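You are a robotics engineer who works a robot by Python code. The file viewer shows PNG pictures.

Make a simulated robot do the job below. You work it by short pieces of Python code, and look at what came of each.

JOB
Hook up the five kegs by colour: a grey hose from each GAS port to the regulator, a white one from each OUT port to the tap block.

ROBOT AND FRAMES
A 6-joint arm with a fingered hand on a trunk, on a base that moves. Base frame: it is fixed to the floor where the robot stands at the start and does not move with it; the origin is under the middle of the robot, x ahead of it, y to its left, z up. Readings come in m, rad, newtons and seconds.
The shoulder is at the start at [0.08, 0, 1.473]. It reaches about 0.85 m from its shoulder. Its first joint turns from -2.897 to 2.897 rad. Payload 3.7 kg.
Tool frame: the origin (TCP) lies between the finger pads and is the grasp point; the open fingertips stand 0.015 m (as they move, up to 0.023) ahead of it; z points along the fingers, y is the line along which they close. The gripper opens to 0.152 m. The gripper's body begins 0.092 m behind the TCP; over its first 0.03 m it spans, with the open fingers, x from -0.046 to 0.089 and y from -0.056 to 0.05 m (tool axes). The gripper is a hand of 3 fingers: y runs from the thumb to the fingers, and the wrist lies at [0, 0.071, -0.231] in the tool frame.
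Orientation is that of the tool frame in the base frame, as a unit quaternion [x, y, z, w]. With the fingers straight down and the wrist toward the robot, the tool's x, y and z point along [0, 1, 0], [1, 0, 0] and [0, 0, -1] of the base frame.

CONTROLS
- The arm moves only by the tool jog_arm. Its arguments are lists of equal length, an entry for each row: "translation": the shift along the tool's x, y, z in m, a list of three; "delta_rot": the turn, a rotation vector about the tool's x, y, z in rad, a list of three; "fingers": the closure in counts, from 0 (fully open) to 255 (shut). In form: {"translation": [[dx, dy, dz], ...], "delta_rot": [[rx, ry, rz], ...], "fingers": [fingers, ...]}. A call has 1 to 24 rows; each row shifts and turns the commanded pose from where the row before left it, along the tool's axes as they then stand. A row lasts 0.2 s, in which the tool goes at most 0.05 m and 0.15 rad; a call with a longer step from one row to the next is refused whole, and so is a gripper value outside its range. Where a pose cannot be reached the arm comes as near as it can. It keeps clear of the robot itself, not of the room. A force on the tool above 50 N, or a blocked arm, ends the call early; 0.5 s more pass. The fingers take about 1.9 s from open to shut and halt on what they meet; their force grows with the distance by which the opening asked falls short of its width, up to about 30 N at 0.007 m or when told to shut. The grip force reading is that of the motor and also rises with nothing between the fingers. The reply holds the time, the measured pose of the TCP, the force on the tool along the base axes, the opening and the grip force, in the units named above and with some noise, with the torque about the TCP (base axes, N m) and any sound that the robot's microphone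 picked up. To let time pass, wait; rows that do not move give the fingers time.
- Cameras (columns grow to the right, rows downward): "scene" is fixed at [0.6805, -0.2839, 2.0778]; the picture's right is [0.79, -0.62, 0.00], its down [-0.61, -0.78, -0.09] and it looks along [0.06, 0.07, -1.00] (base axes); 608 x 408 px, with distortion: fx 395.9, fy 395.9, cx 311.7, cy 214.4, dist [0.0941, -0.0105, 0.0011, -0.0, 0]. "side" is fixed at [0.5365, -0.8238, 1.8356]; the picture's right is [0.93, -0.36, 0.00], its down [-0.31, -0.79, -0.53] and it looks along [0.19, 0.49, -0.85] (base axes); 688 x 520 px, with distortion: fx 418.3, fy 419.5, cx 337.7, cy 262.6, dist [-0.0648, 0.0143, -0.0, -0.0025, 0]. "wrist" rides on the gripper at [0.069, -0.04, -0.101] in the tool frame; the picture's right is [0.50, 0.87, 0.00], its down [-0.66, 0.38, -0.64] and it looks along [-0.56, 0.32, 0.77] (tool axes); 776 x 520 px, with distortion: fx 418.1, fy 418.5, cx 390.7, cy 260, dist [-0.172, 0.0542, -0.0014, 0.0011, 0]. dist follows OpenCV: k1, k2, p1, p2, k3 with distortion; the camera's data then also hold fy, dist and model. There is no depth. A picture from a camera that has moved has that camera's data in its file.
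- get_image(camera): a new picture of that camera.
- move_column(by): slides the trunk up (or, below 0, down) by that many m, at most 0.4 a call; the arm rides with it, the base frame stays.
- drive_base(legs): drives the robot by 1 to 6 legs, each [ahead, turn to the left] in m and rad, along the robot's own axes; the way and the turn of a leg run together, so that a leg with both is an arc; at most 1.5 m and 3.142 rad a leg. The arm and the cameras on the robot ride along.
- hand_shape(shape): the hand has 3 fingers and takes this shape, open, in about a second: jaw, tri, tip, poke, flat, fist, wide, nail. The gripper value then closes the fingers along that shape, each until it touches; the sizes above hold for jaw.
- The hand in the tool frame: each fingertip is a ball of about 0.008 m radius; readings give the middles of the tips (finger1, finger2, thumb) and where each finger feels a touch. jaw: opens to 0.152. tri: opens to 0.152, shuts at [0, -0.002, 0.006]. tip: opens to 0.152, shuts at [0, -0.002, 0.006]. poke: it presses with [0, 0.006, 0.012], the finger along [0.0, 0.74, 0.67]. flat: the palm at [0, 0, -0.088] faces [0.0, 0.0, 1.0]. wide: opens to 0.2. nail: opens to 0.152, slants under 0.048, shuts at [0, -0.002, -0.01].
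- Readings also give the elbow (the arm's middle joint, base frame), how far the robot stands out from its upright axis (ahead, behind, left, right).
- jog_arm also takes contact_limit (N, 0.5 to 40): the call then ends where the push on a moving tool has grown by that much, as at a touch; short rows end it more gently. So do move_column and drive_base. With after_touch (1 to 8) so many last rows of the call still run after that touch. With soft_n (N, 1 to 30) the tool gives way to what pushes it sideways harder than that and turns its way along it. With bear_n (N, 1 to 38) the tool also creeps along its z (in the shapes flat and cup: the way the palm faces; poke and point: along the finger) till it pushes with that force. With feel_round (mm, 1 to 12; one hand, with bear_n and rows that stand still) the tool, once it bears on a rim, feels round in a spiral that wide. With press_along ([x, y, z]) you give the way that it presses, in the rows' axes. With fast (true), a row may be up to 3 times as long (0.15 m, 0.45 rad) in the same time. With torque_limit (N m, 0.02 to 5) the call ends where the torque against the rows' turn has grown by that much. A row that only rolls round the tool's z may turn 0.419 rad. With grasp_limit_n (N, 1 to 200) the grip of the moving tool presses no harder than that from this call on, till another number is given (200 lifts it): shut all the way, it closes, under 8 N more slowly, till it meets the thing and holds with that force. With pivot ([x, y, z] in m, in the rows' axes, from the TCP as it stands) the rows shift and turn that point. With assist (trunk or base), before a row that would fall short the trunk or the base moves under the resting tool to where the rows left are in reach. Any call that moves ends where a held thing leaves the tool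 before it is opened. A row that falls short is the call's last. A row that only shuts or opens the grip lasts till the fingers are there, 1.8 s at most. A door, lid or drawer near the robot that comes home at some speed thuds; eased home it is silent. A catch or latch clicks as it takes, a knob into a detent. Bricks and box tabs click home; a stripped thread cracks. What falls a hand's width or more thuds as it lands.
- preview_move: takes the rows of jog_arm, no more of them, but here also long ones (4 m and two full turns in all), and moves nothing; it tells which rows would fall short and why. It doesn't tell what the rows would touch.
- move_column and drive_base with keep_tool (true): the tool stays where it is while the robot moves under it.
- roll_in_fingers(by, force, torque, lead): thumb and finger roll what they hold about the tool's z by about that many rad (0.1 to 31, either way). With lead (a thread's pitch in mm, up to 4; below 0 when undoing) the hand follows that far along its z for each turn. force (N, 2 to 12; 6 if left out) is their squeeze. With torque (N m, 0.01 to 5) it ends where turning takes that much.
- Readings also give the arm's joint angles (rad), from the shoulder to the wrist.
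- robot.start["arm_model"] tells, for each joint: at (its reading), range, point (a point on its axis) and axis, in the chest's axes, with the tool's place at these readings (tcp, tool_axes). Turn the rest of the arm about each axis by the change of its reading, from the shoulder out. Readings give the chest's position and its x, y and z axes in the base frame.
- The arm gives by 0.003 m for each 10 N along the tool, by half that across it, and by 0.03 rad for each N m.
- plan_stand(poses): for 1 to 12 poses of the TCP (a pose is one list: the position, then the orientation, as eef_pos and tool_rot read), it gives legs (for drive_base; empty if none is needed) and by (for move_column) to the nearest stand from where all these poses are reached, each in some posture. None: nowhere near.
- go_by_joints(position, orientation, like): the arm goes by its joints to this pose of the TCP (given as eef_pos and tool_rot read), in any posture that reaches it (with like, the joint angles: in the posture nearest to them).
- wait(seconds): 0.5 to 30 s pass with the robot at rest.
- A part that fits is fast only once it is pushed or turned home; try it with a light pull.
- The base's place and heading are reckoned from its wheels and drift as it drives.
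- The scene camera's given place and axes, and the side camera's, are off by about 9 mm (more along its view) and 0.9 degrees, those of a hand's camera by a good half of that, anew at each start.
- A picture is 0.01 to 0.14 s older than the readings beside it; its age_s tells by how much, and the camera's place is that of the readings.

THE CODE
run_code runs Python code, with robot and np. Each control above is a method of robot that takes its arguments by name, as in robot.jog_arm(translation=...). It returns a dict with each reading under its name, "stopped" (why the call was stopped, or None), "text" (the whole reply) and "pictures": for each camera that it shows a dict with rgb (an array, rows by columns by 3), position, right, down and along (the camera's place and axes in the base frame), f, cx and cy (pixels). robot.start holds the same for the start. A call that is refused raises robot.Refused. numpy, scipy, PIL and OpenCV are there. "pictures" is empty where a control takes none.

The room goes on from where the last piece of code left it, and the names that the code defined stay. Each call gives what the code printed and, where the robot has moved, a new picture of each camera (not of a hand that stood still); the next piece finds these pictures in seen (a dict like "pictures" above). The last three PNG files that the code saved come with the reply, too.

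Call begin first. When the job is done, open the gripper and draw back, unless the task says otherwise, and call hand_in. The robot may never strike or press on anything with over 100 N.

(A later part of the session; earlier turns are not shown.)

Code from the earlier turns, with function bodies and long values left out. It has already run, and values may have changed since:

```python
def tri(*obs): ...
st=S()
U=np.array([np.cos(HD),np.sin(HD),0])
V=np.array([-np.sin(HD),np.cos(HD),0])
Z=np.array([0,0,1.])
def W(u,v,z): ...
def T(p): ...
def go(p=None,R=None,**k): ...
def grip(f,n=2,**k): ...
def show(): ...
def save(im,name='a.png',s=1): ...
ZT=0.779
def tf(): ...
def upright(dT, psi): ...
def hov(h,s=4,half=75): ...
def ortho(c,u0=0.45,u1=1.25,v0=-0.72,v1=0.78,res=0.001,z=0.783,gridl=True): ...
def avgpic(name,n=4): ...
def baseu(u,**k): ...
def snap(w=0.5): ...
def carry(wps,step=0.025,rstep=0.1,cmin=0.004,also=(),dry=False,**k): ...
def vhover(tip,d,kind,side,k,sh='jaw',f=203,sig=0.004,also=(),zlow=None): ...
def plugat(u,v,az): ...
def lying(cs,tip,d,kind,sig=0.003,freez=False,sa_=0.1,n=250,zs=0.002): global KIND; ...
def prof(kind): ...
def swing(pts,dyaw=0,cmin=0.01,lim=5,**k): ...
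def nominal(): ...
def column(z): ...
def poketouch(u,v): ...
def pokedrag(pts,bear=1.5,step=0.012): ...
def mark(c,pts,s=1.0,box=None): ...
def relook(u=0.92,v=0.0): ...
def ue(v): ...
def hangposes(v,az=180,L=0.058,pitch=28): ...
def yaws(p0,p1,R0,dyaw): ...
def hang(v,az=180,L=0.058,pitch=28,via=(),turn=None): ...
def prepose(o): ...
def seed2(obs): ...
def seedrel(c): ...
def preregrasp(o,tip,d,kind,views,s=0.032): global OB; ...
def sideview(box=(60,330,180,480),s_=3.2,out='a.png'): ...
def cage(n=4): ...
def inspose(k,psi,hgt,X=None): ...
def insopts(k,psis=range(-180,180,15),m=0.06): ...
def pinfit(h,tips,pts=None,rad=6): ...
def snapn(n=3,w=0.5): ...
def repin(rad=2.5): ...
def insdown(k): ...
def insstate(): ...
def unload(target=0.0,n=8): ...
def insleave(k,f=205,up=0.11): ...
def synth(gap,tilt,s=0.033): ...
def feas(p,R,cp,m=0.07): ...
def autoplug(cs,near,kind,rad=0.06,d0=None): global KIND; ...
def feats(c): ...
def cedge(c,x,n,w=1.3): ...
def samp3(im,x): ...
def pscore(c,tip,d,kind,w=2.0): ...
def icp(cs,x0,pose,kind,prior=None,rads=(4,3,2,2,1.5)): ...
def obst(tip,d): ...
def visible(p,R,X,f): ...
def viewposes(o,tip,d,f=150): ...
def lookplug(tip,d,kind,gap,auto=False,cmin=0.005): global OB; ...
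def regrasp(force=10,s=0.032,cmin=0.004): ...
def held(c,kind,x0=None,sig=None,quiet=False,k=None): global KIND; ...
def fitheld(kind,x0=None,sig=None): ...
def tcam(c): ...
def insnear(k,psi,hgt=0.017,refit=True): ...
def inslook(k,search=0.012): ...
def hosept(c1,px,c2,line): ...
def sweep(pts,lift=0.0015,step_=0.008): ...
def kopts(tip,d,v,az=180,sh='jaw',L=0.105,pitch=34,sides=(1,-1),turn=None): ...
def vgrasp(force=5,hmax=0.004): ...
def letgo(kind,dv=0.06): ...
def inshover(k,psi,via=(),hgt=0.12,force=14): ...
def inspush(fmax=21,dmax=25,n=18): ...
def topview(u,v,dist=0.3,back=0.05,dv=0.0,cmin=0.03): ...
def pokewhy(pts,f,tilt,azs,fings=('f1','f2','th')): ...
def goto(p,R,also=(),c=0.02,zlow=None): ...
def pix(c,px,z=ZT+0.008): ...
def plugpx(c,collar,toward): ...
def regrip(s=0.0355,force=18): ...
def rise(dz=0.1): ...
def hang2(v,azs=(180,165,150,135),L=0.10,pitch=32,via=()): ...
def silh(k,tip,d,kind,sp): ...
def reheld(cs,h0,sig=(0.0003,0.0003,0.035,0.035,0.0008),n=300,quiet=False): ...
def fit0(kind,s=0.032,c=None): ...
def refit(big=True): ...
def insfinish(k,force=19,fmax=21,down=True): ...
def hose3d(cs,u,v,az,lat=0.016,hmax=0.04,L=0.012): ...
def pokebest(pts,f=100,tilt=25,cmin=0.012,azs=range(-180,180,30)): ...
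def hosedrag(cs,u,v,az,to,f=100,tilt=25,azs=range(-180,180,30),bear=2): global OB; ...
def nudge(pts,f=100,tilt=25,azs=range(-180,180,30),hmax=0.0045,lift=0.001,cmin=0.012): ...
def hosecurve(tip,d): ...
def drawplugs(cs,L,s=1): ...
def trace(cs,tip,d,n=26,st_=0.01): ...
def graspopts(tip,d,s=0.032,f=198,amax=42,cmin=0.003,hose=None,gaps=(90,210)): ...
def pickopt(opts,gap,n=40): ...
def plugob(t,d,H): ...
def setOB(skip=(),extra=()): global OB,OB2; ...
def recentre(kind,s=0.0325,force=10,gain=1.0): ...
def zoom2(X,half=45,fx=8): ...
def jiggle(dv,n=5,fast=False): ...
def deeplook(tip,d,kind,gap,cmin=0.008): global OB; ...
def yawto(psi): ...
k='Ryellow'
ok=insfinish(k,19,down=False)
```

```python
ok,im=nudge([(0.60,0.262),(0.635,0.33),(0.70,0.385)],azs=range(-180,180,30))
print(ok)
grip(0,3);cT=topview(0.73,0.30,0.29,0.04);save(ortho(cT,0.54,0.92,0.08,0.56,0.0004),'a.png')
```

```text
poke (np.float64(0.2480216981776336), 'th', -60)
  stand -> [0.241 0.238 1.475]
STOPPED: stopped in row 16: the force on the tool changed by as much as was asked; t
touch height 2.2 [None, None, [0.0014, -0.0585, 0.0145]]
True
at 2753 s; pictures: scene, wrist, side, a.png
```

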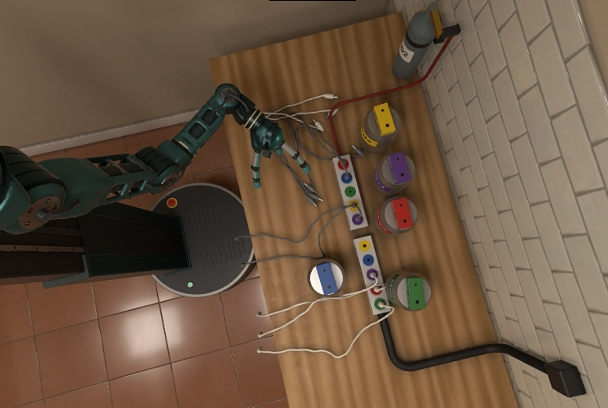

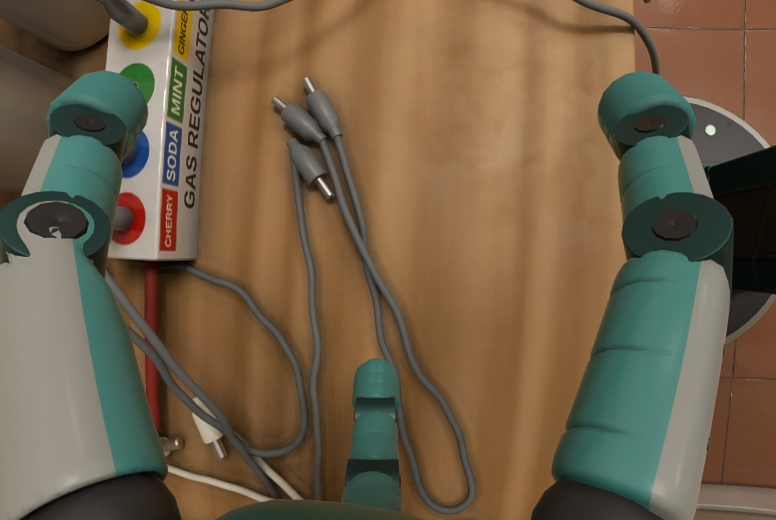

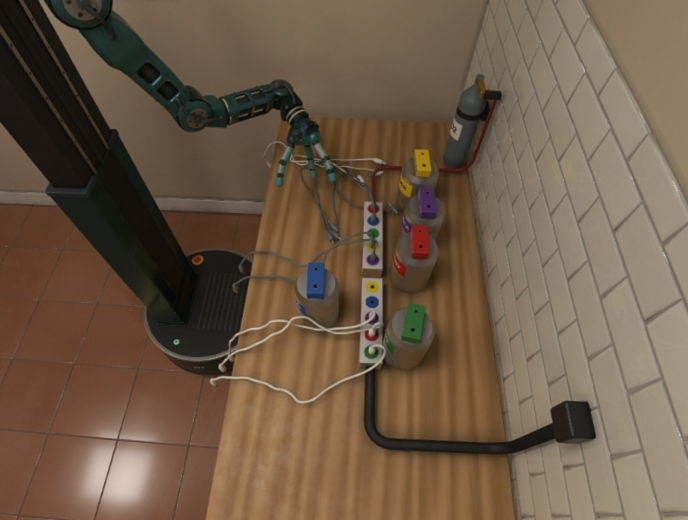

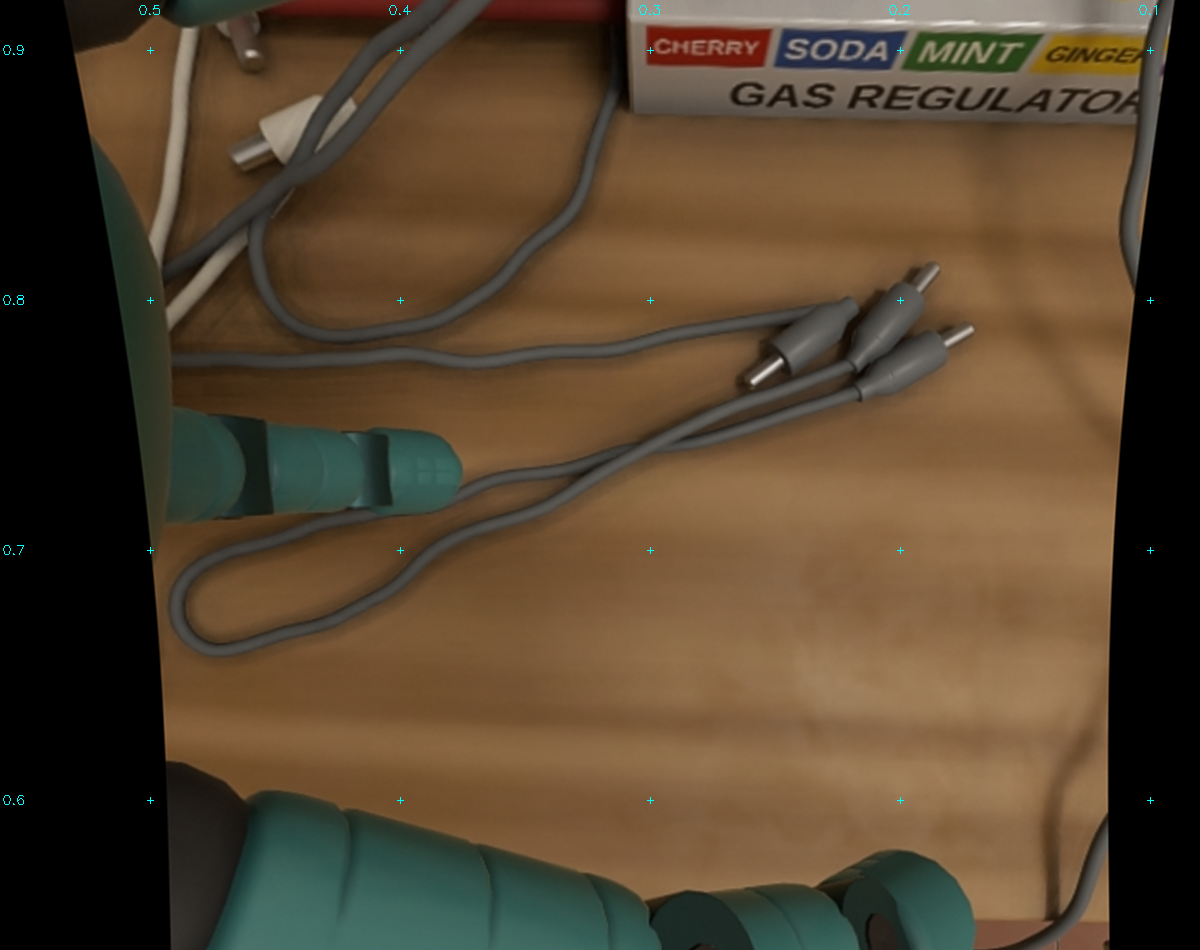

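```python
ok,im=nudge([(0.800,0.180),(0.778,0.192),(0.74,0.21),(0.715,0.215)],azs=range(-180,180,30),hmax=0.006)
print(ok);save(im,'b.png')
grip(0,3);cT=topview(0.73,0.26,0.27,0.04);save(ortho(cT,0.58,0.90,0.08,0.52,0.0004),'a.png')
```

```text
poke (np.float64(0.25665452034443176), 'f2', 60)
  stand -> [0.36  0.235 1.474]
STOPPED: stopped in row 16: the force on the tool changed by as much as was asked; t
touch height -0.2 [None, [-0.0488, 0.0286, 0.0126], None]
STOPPED: stopped in row 9: the force on the tool changed by as much as was asked; th
False
at 2777 s; pictures: scene, wrist, side, b.png, a.png
```

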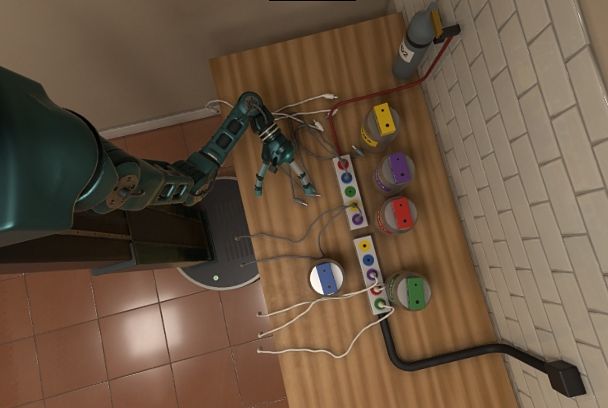

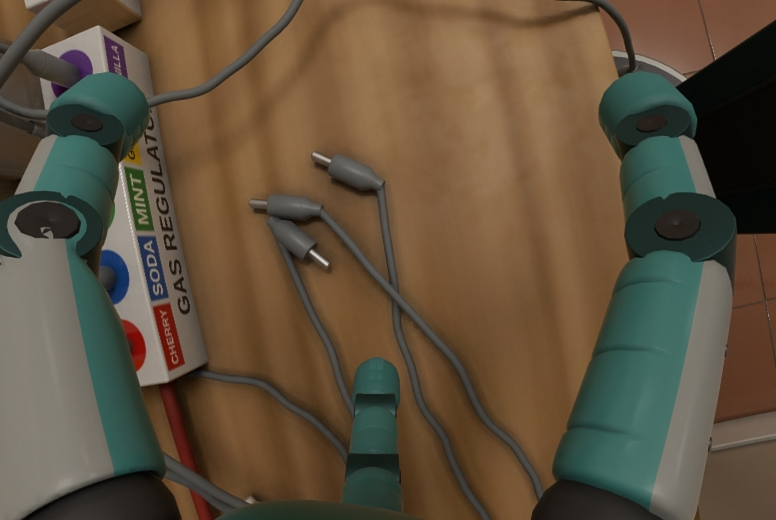

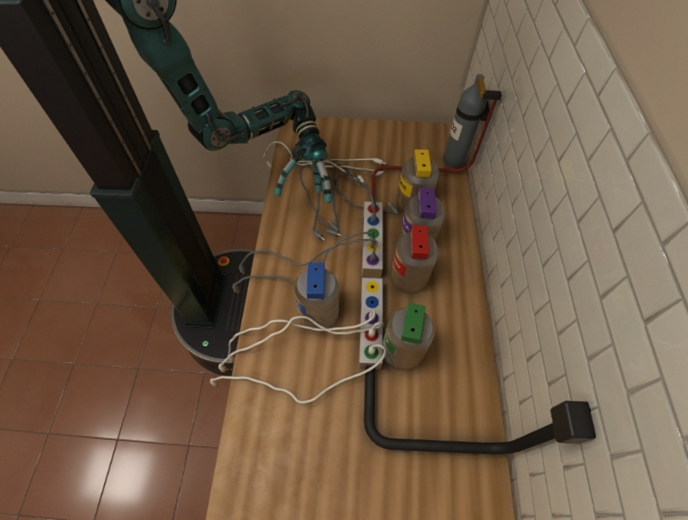

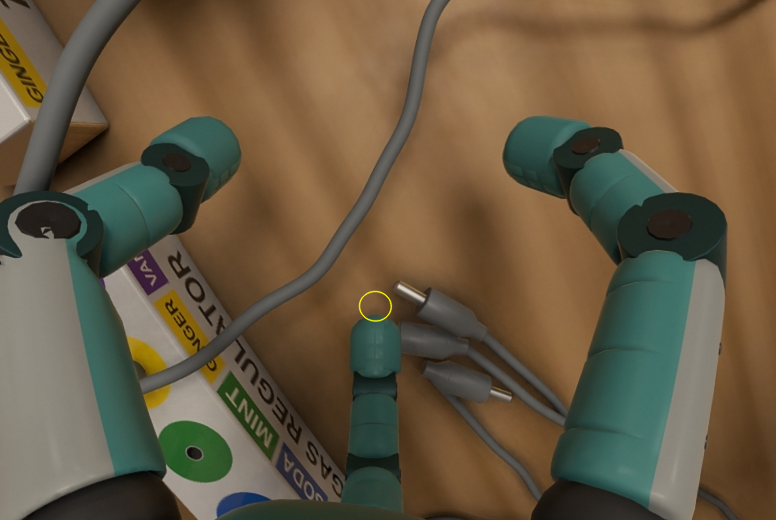

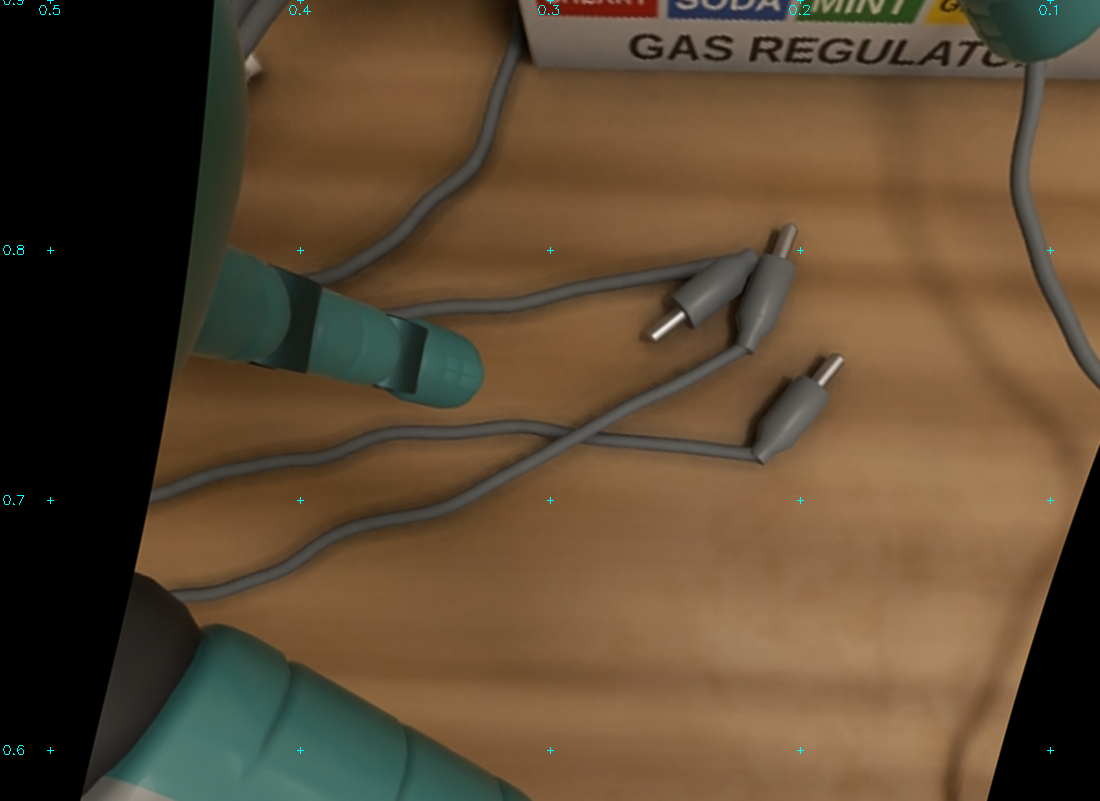

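```python
tip,d=lying(cT,*plugat(0.757,0.184,-38),'g',0.003)
kopts(tip,d,0.30,sides=(1,))
```

```text
fit score 0.93 rms 0.18 n 86 tip [0.7563 0.186  0.787 ] az -38.4 el 0.0 moved [-0.7  2.   0. ]
side 1 k 1 phi 172 [0.36 0.24 1.47] q7 -1.58 clr 0.098 block hang fails at 17/29
side 1 k 2 phi -68 [0.36 0.24 1.47] q7 1.63 clr 0.072 block hang fails at 7/29
at 2777 s; pictures: none, as the robot has not moved
```

```python
im=vhover(tip,d,'g',1,1,f=205);save(im,'c.png')
if st.fit>0.5:
    ok=vgrasp(6);print(ok)
    if ok:
        nominal();ok=hang2(0.29,azs=(180,-165,-150,165),via=[(0.71,0.21,ZT+0.05),(0.64,0.25,ZT+0.05)])
        save(zoom2(W(0.66,0.3,0.8),55,6),'a.png')
```

```text
fit score 0.59 rms 0.29 n 89 tip [0.755  0.1871 0.787 ] az -39.1 el 0.0 moved [-1.3  1.2 -0. ]
STOPPED: stopped in row 13: the force on the tool changed by as much as was asked; t
touch height 2.3 [[0.0194, 0.0117, 0.0158], None, None]
  f 255 r [15.4 18.8 13.9] z [5.  6.2 4.4] open 0.0178 gf 5.8 touch [[0.0076, 0.0094, 0.0061], [-0.0107, 0.0063, 0.0059], [-0.0037, -0.0107, 0.0038]] F [ 0.1 -0.3  0.1]
True
hang az 180 0.0 0
  stand -> [0.244 0.237 1.474]
  stand -> [0.043 0.241 1.474]
  f 255 r [15.4 18.8 13.9] z [5.  6.2 4.4] open 0.0178 gf 6.3 touch [[0.0065, 0.0091, 0.0056], [-0.0118, 0.006, 0.0066], [-0.0033, -0.0109, 0.004]] F [ 0.1  0.  -0.5]
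at 2810 s; pictures: scene, wrist, side, c.png, a.png
```

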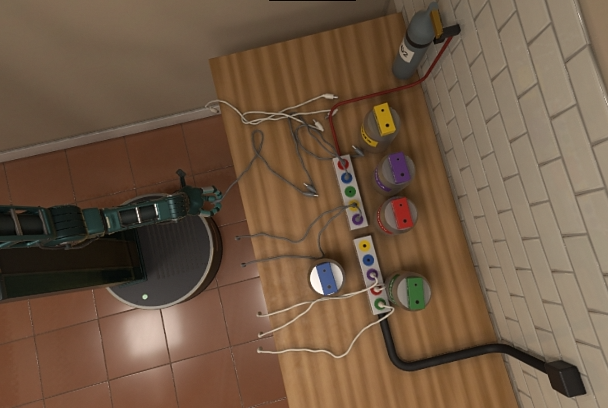

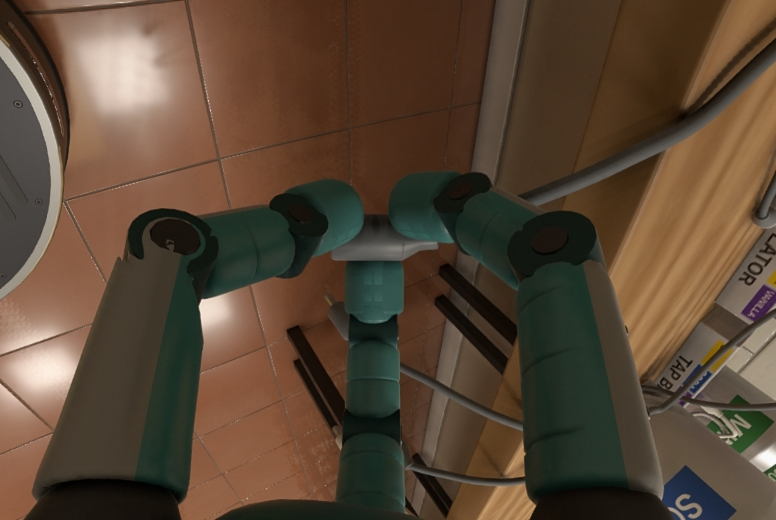

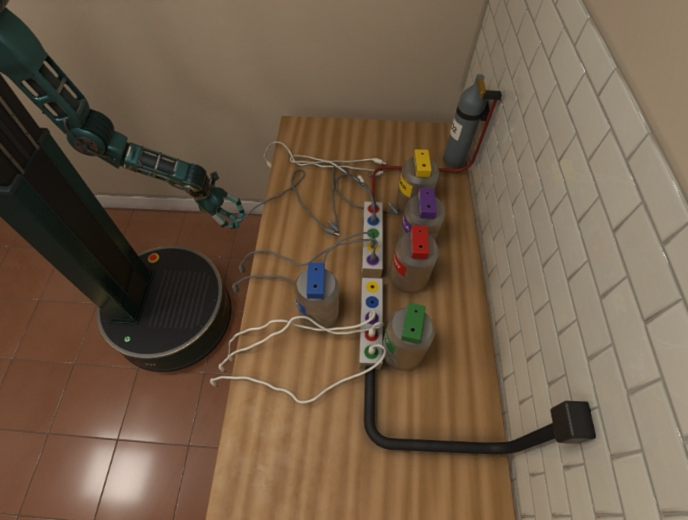

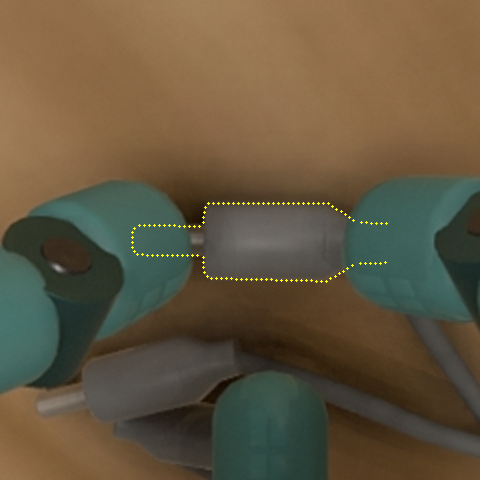

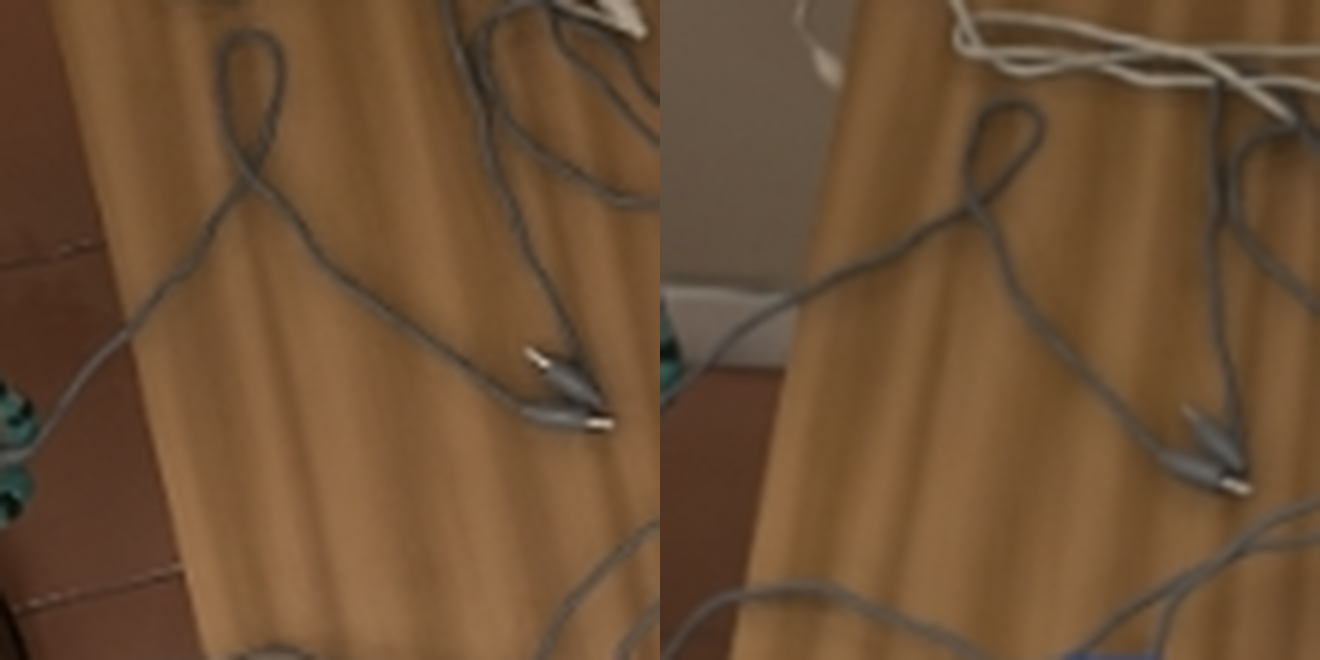

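```python
R=st.R.copy();ok=carry([(st.p+0.075*V+0.005*U-0.015*Z,R)],step=0.012);print(T(st.p))
tH,dH=letgo('g');save(zoom2(W(0.62,0.36,0.8),55,6),'a.png')
```

```text
[0.4672 0.3689 0.7258]
fit score 0.17 rms 0.36 n 55 tip [0.5177 0.3463 0.7519] az -155.5 el 40.5 moved [-8.5  1.6 13. ]
at 2819 s; pictures: scene, wrist, side, b.png, a.png
```

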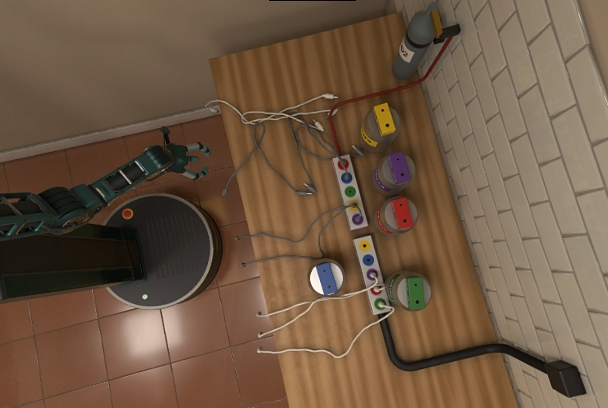

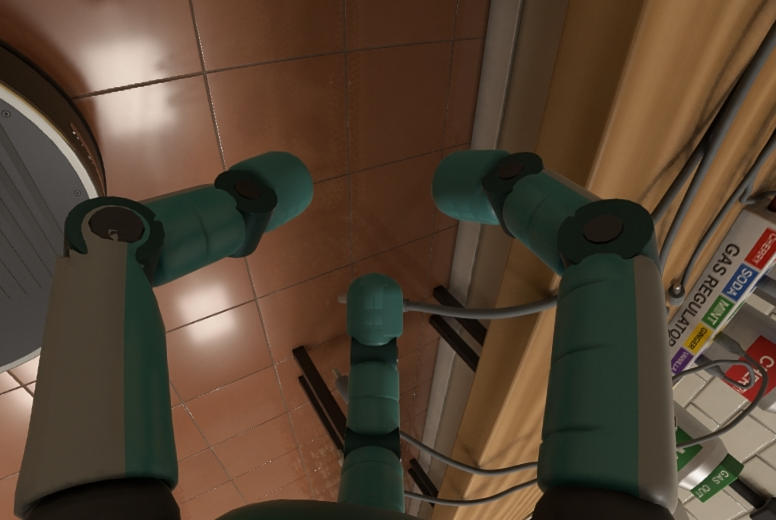

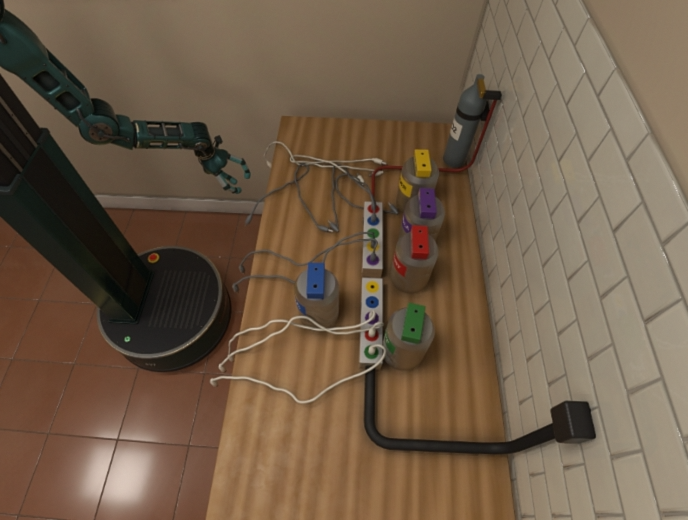

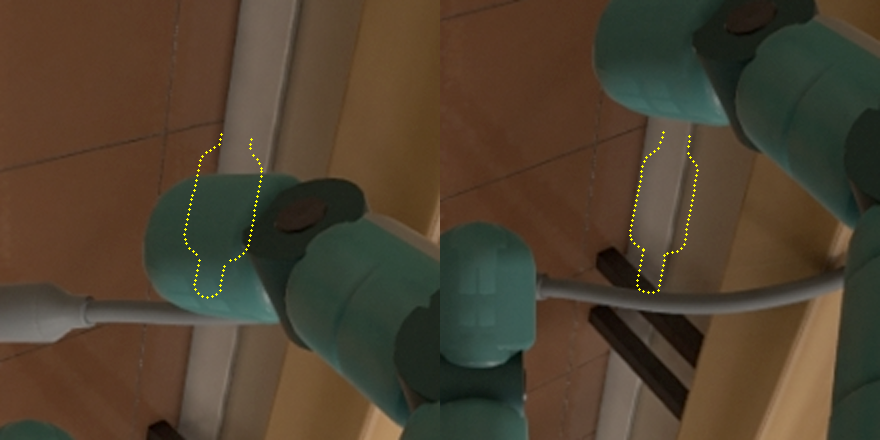

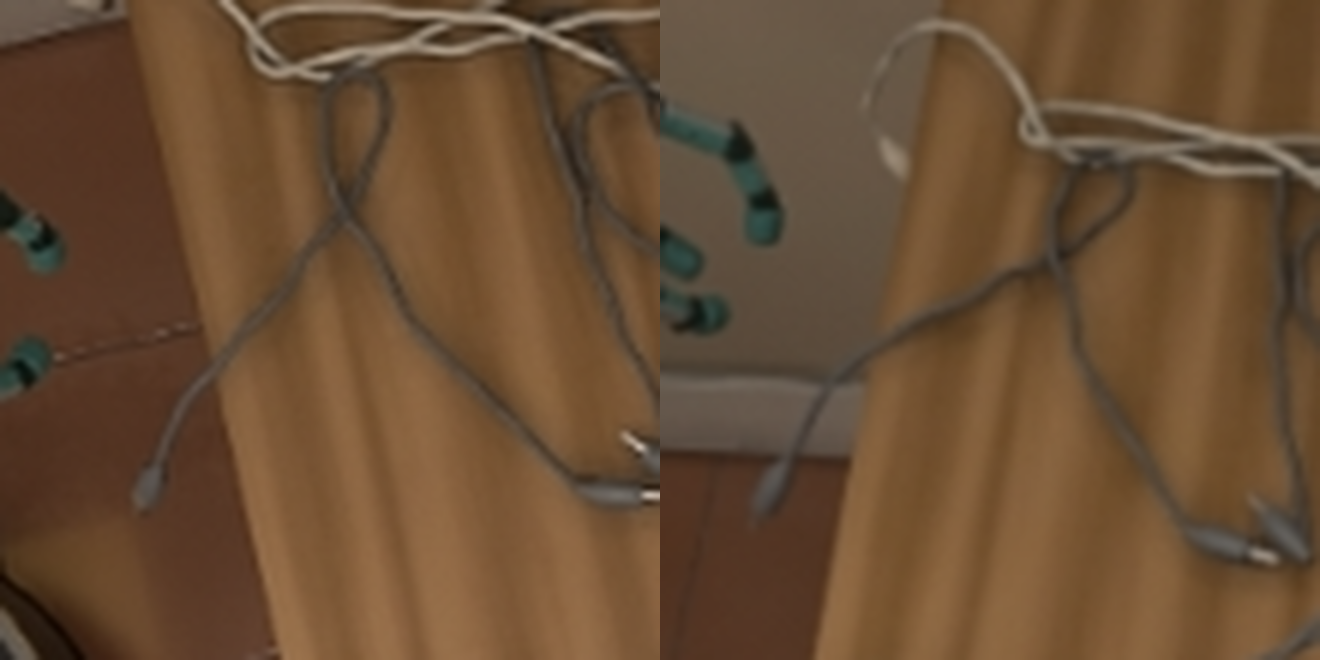

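```python
go(st.p-0.13*V,step=0.03);cb=snap(1.0);ca=st.ims[0]
a=avgpic('scene',2);b=avgpic('side',2);X,e=tri((a,(223.5,194)),(b,(247.5,220)));print(T(X),e)
tH,dH=autoplug([ca,cb],X,'g',0.025);HOSE=trace([ca,cb],tH,dH);save(drawplugs([ca,cb],[(tH,dH,'g',HOSE)]),'b.png')
```

```text
[0.4855 0.3129 0.7102] 0.0027989858503135847
fit score 0.77 rms 0.37 n 204 tip [0.4805 0.3105 0.6809] az -144.7 el -55.4 moved [ 0.3 -1.4 -5.3]
at 2822 s; pictures: scene, wrist, side, b.png
```

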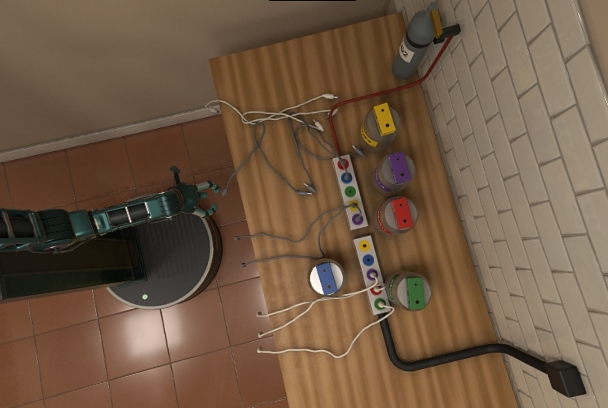

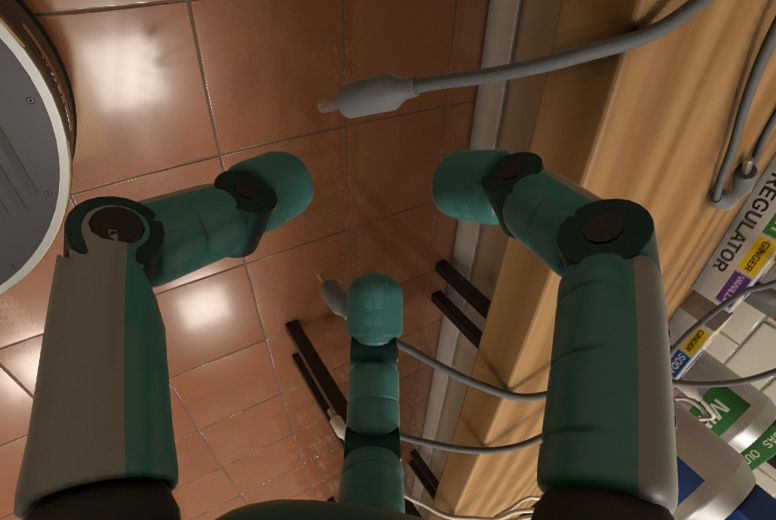

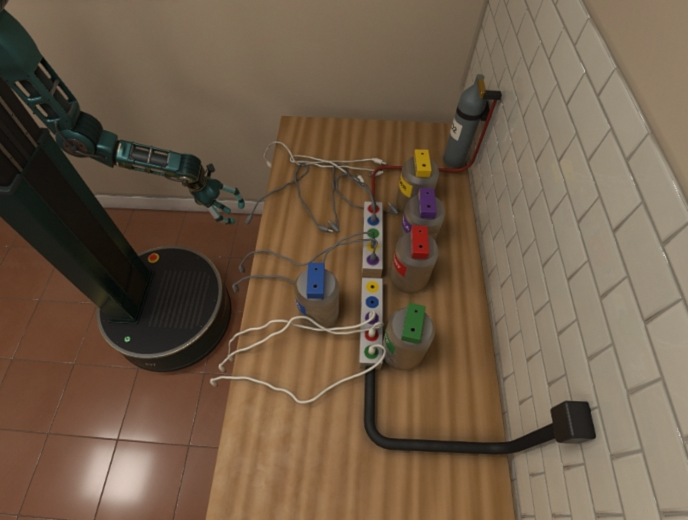

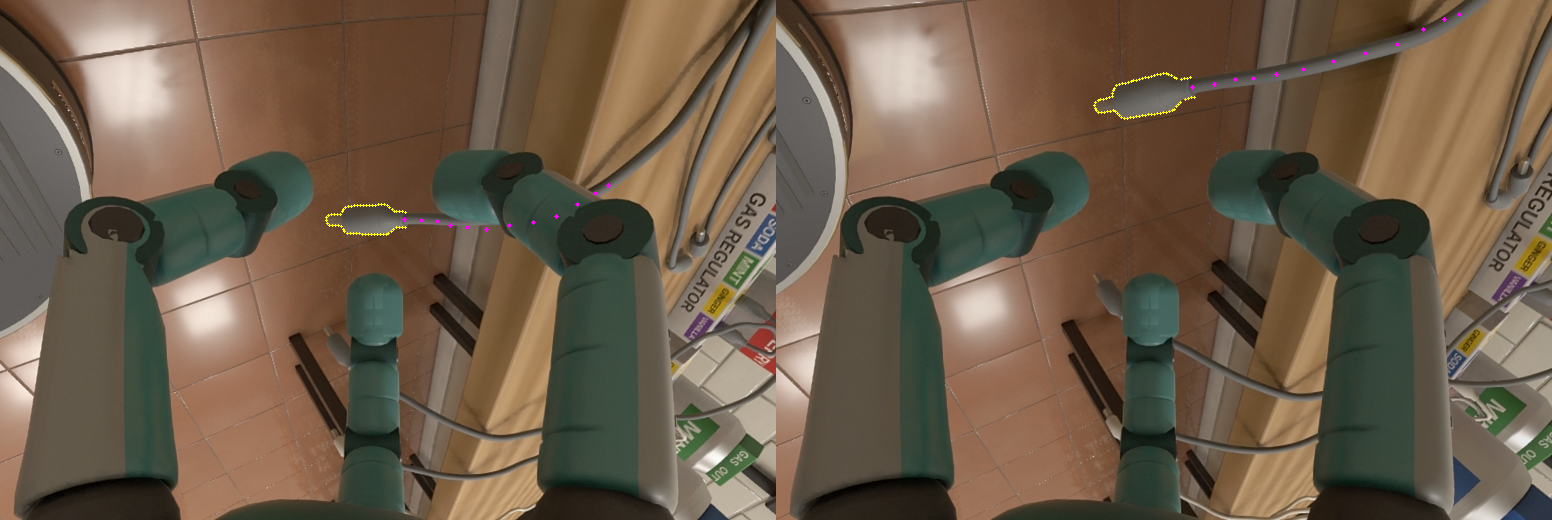

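```python
for gap in (90,210): pickopt(graspopts(tH,dH,cmin=0.008),gap)
go(st.p+0.04*Z,step=0.02)
im=lookplug(tH,dH,'g',210,cmin=.008);save(im,'c.png')
if st.fit>0.45:
    ok=regrasp(10,s=.032,cmin=.008);print(ok)
    if ok: h=fit0('g');save(hov(h),'b.png');show()
```

```text
gap 90 a 25 ro -30 gapaz -6 clr 9.1 other 153.8 stand [0.36 0.24 1.47] q [-0.92  0.08  0.68  0.39 -1.49  0.98]
gap 210 a 25 ro -30 gapaz -6 clr 9.1 other 153.8 stand [0.12 0.24 1.37] q [-0.72  0.37  0.65 -0.93 -1.64 -1.12]
gap 210 a 25 ro -30 gapaz -6 clr 9.1 other 153.8 stand [0.12 0.24 1.37] q [-0.72  0.37  0.65 -0.93 -1.64 -1.12]
  stand -> [0.043 0.24  1.322]
fit score 0.83 rms 0.36 n 273 tip [0.4807 0.309  0.6804] az -145.5 el -55.4 moved [ 0.2 -1.5 -0.5]
a 25 ro -30 clr 9.4
  f 255 r [13.2 17.4 14.3] z [6.9 6.1 6.2] open 0.0152 gf 3.8 touch [[0.0068, 0.0034, 0.0075], [-0.0106, 0.0034, 0.0052], [-0.0013, -0.0071, 0.005]] F [-0.1 -0.   0. ]
cage centre [-1.9  0.5] R 8.4 gaps [102. 138. 120.] gf 10.0
True
reheld: sc 61.5 rms 0.64 n 115 pin 22 centre -1.6 -0.4 tilt 16.7 8.3 s 33.1 moved [ 0.  0. -0.]
uvz [0.4957 0.3204 0.7133] z-axis [-0.0446 -0.3877 -0.9207] y-axis [-0.441   0.8346 -0.3301] q [-0.593  0.496  0.674 -0.988 -1.606 -1.325] F [-0.6, 0.0, 0.3] open 0.0149 gf 10.1 chest [0.042  0.2405 1.3194]
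at 2849 s; pictures: scene, wrist, side, c.png, b.png
```

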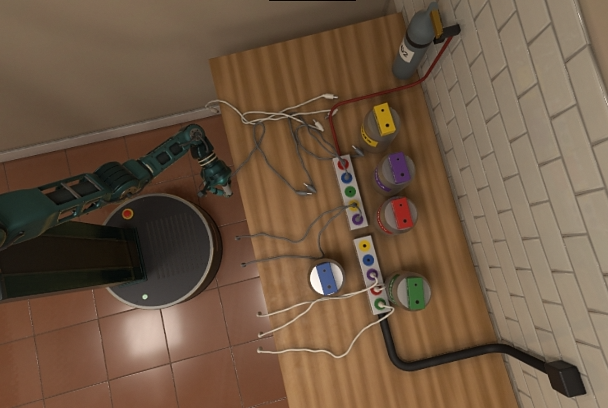

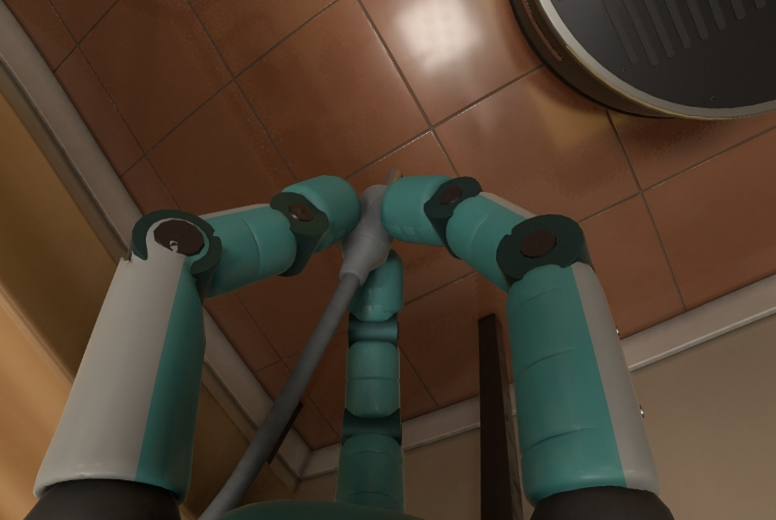

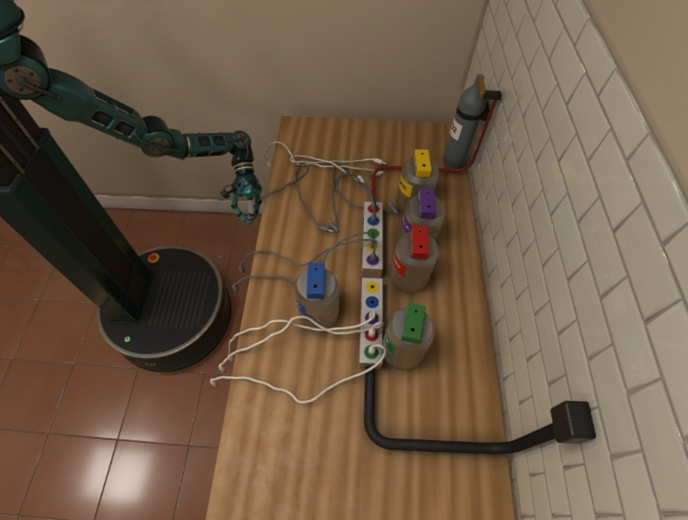

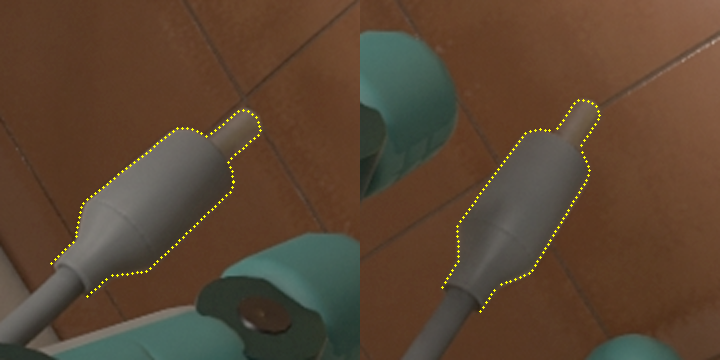

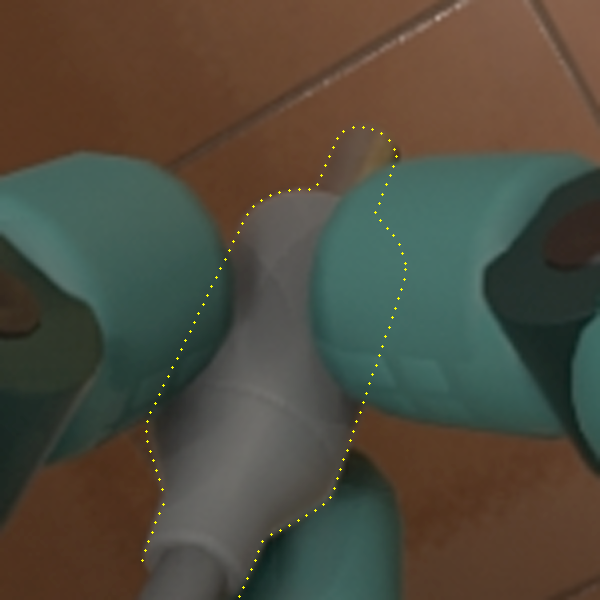

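```python
g=recentre('g',s=0.0315,gain=1.5);print(g)
def liftout(u,v,psi=100,z=1.46):
    R0=st.R.copy();R=upright(st.dT,psi);p=st.p.copy()
    ok=carry([(p+0.11*Z-0.005*U,R0),(W(max(0.52,T(p)[0]),T(p)[1],max(0.92,p[2]+0.13)),R)],step=0.02)
    nominal()
    if st.cp[2]<1.46: column(1.473)
    baseu(0.10,keep_tool=True)
    return swing([W((u+T(st.p)[0])/2,(v+T(st.p)[1])/2,1.1),W(u,v,1.3),W(u,v,z)],sp=0.025,lim=None)
if g is not None and g<150:
    HOSE=None;ok=liftout(0.66,0.33);tf();cage();save(zoom2(W(0.66,0.30,0.9),70,5),'a.png')
```

```text
cage centre [1.5 0.9] R 8.4 gaps [122. 125. 112.] gf 9.8
reheld: sc 64.9 rms 0.45 n 122 pin 23 centre 1.7 0.4 tilt 14.5 7.0 s 32.1 moved [-0. -0.  0.]
125.34310854976411
  stand -> [0.042 0.241 1.473]
swing end [0.661 0.33  1.46 ] tilt 52.0 q [-0.53  0.88  2.33 -1.21 -1.86 -1.96] F [ 0.6  0.7 -0.6]
  f 255 r [16.2 13.1 11. ] z [5.  5.1 5.6] open 0.0123 gf 7.0 touch [[0.0092, 0.0049, 0.0075], [-0.005, 0.0053, 0.0054], [0.0022, -0.0062, 0.0052]] F [ 0.6  0.7 -0.6]
cage centre [1.9 1.5] R 7.8 gaps [115. 127. 118.] gf 7.2
at 2878 s; pictures: scene, wrist, side, a.png
```

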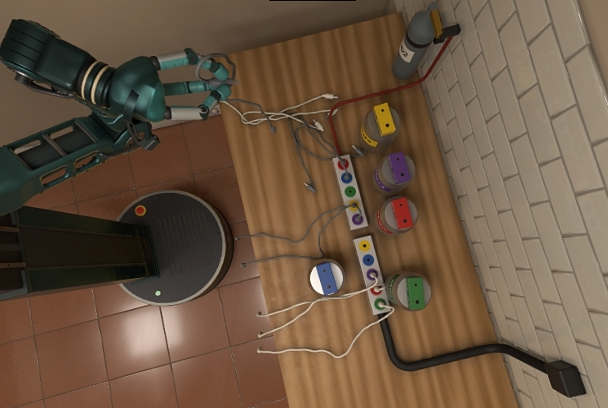

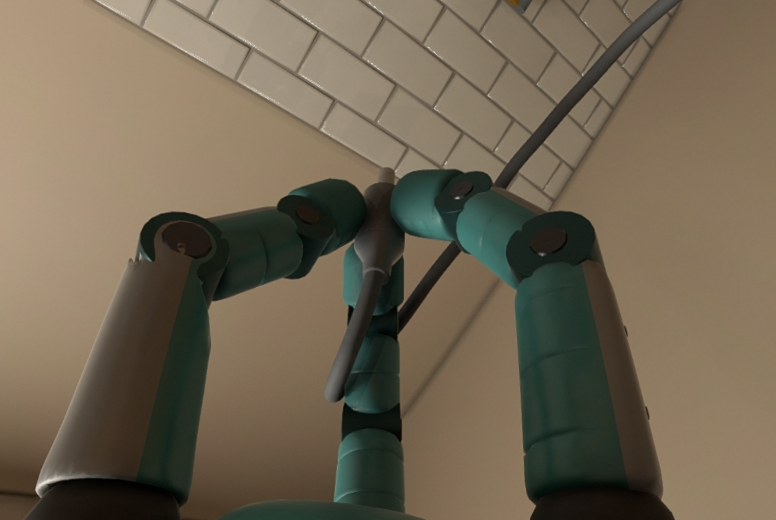

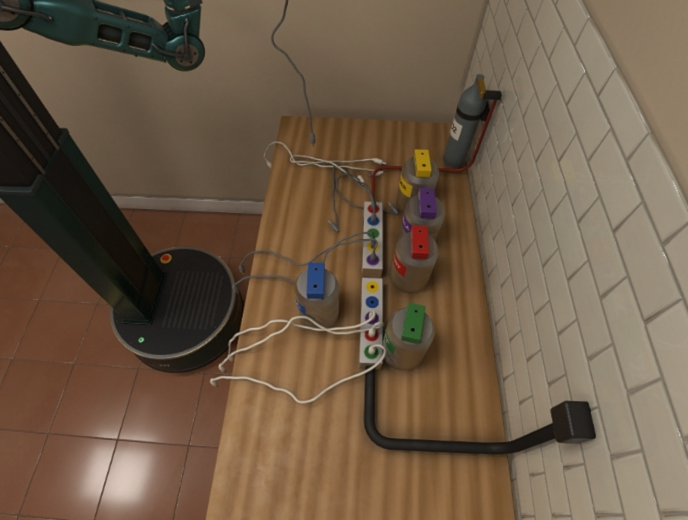

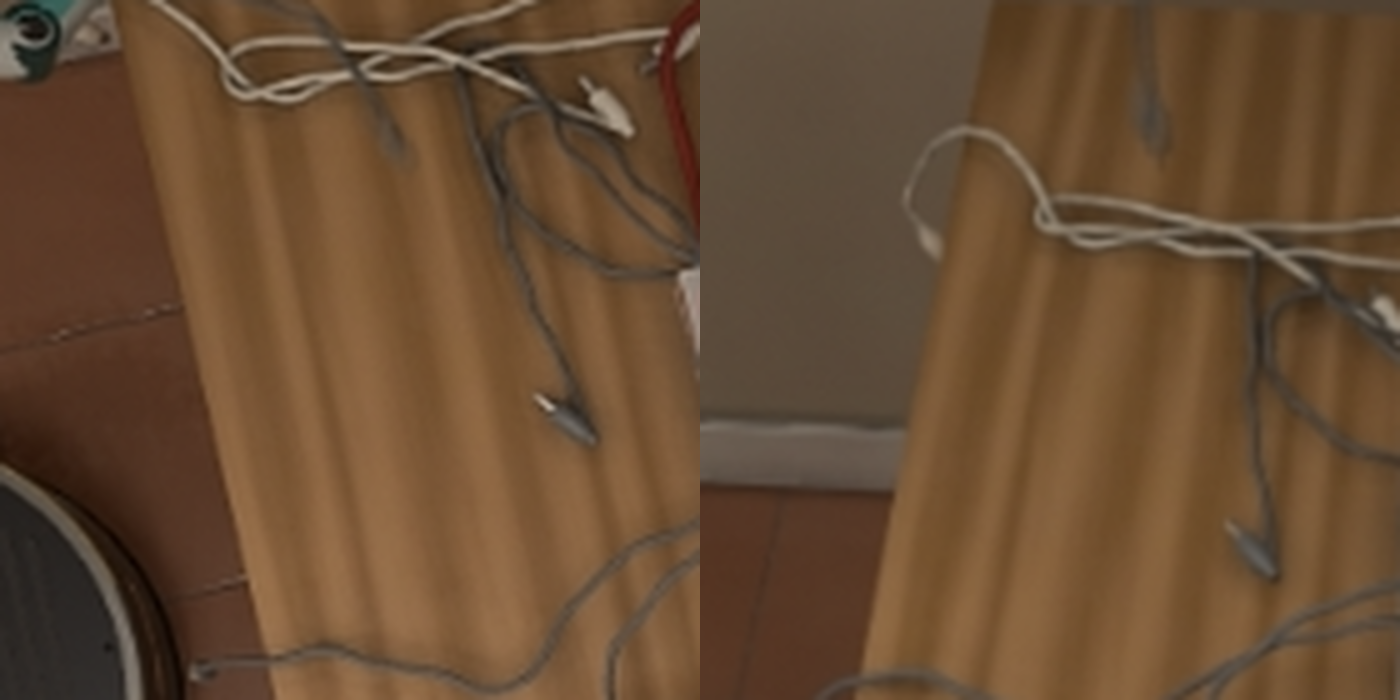

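```python
baseu(-0.15)
dy=yawto(70);print(dy)
ok=swing([W(0.43,0.27,1.46)],dyaw=dy,sp=0.025,lim=None);snap(1.5)
ok=swing([W(0.43,0.27,1.0)],sp=0.025,lim=None);snap(1.5);tf();refit();insopts('Rgreen',range(30,181,15))
save(zoom2(W(0.55,0.2,0.8),70,5),'a.png')
```

```text
-30
swing end [0.431 0.27  1.459] tilt 72.0 q [-0.44  0.76  2.33 -1.25 -1.87 -1.33] F [-0.7  1.2 -0.5]
swing end [0.428 0.271 0.999] tilt 16.0 q [-0.33  0.42  1.37 -0.87 -1.84 -0.92] F [ 0.1  0.  -1.5]
  f 255 r [16.2 13.1 11. ] z [5.  5.1 5.6] open 0.0109 gf 6.6 touch [[0.0093, 0.006, 0.006], [-0.0052, 0.0047, 0.0052], [0.0025, -0.0054, 0.0048]] F [ 0.2  0.1 -0.5]
reheld: sc 55.1 rms 0.39 n 108 pin 22 centre 1.5 2.4 tilt 5.7 2.3 s 33.3 moved [-0. -0.  0.]
psi 60 clr 21.4 kegP [0.4  0.23 1.47] score -0.04 q [-0.1   0.53  0.71 -0.64 -1.64 -0.84]
psi 75 clr 22.6 kegP [0.4  0.23 1.47] score 0.09 q [-0.12  0.43  0.89 -0.72 -1.55 -1.08]
psi 90 clr 28.5 kegP [0.36 0.23 1.47] score 0.15 q [-0.1   0.52  0.73 -0.77 -1.32 -1.22]
psi 105 clr 34.6 block [0.36 0.23 1.47] score 0.15 q [-0.09  0.43  0.9  -0.77 -1.19 -1.48]
psi 120 clr 34.9 block [0.32 0.24 1.47] score 0.16 q [-0.05  0.54  0.7  -0.77 -0.93 -1.64]
psi 135 clr 34.3 block [0.32 0.24 1.47] score 0.16 q [-0.01  0.47  0.82 -0.64 -0.78 -1.98]
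psi 150 clr 33.2 block [0.32 0.24 1.47] score 0.16 q [ 0.03  0.44  0.88 -0.41 -0.65 -2.39]
psi 165 clr 24.6 kegP [0.28 0.24 1.47] score -0.03 q [ 0.08  0.69  0.4  -0.11 -0.35 -2.84]
psi 180 clr 9.9 kegR [0.5  0.23 1.47] score -0.07 q [ 0.23 -0.13  1.65  0.32 -0.83  2.8 ]
at 2901 s; pictures: scene, wrist, side, a.png
```

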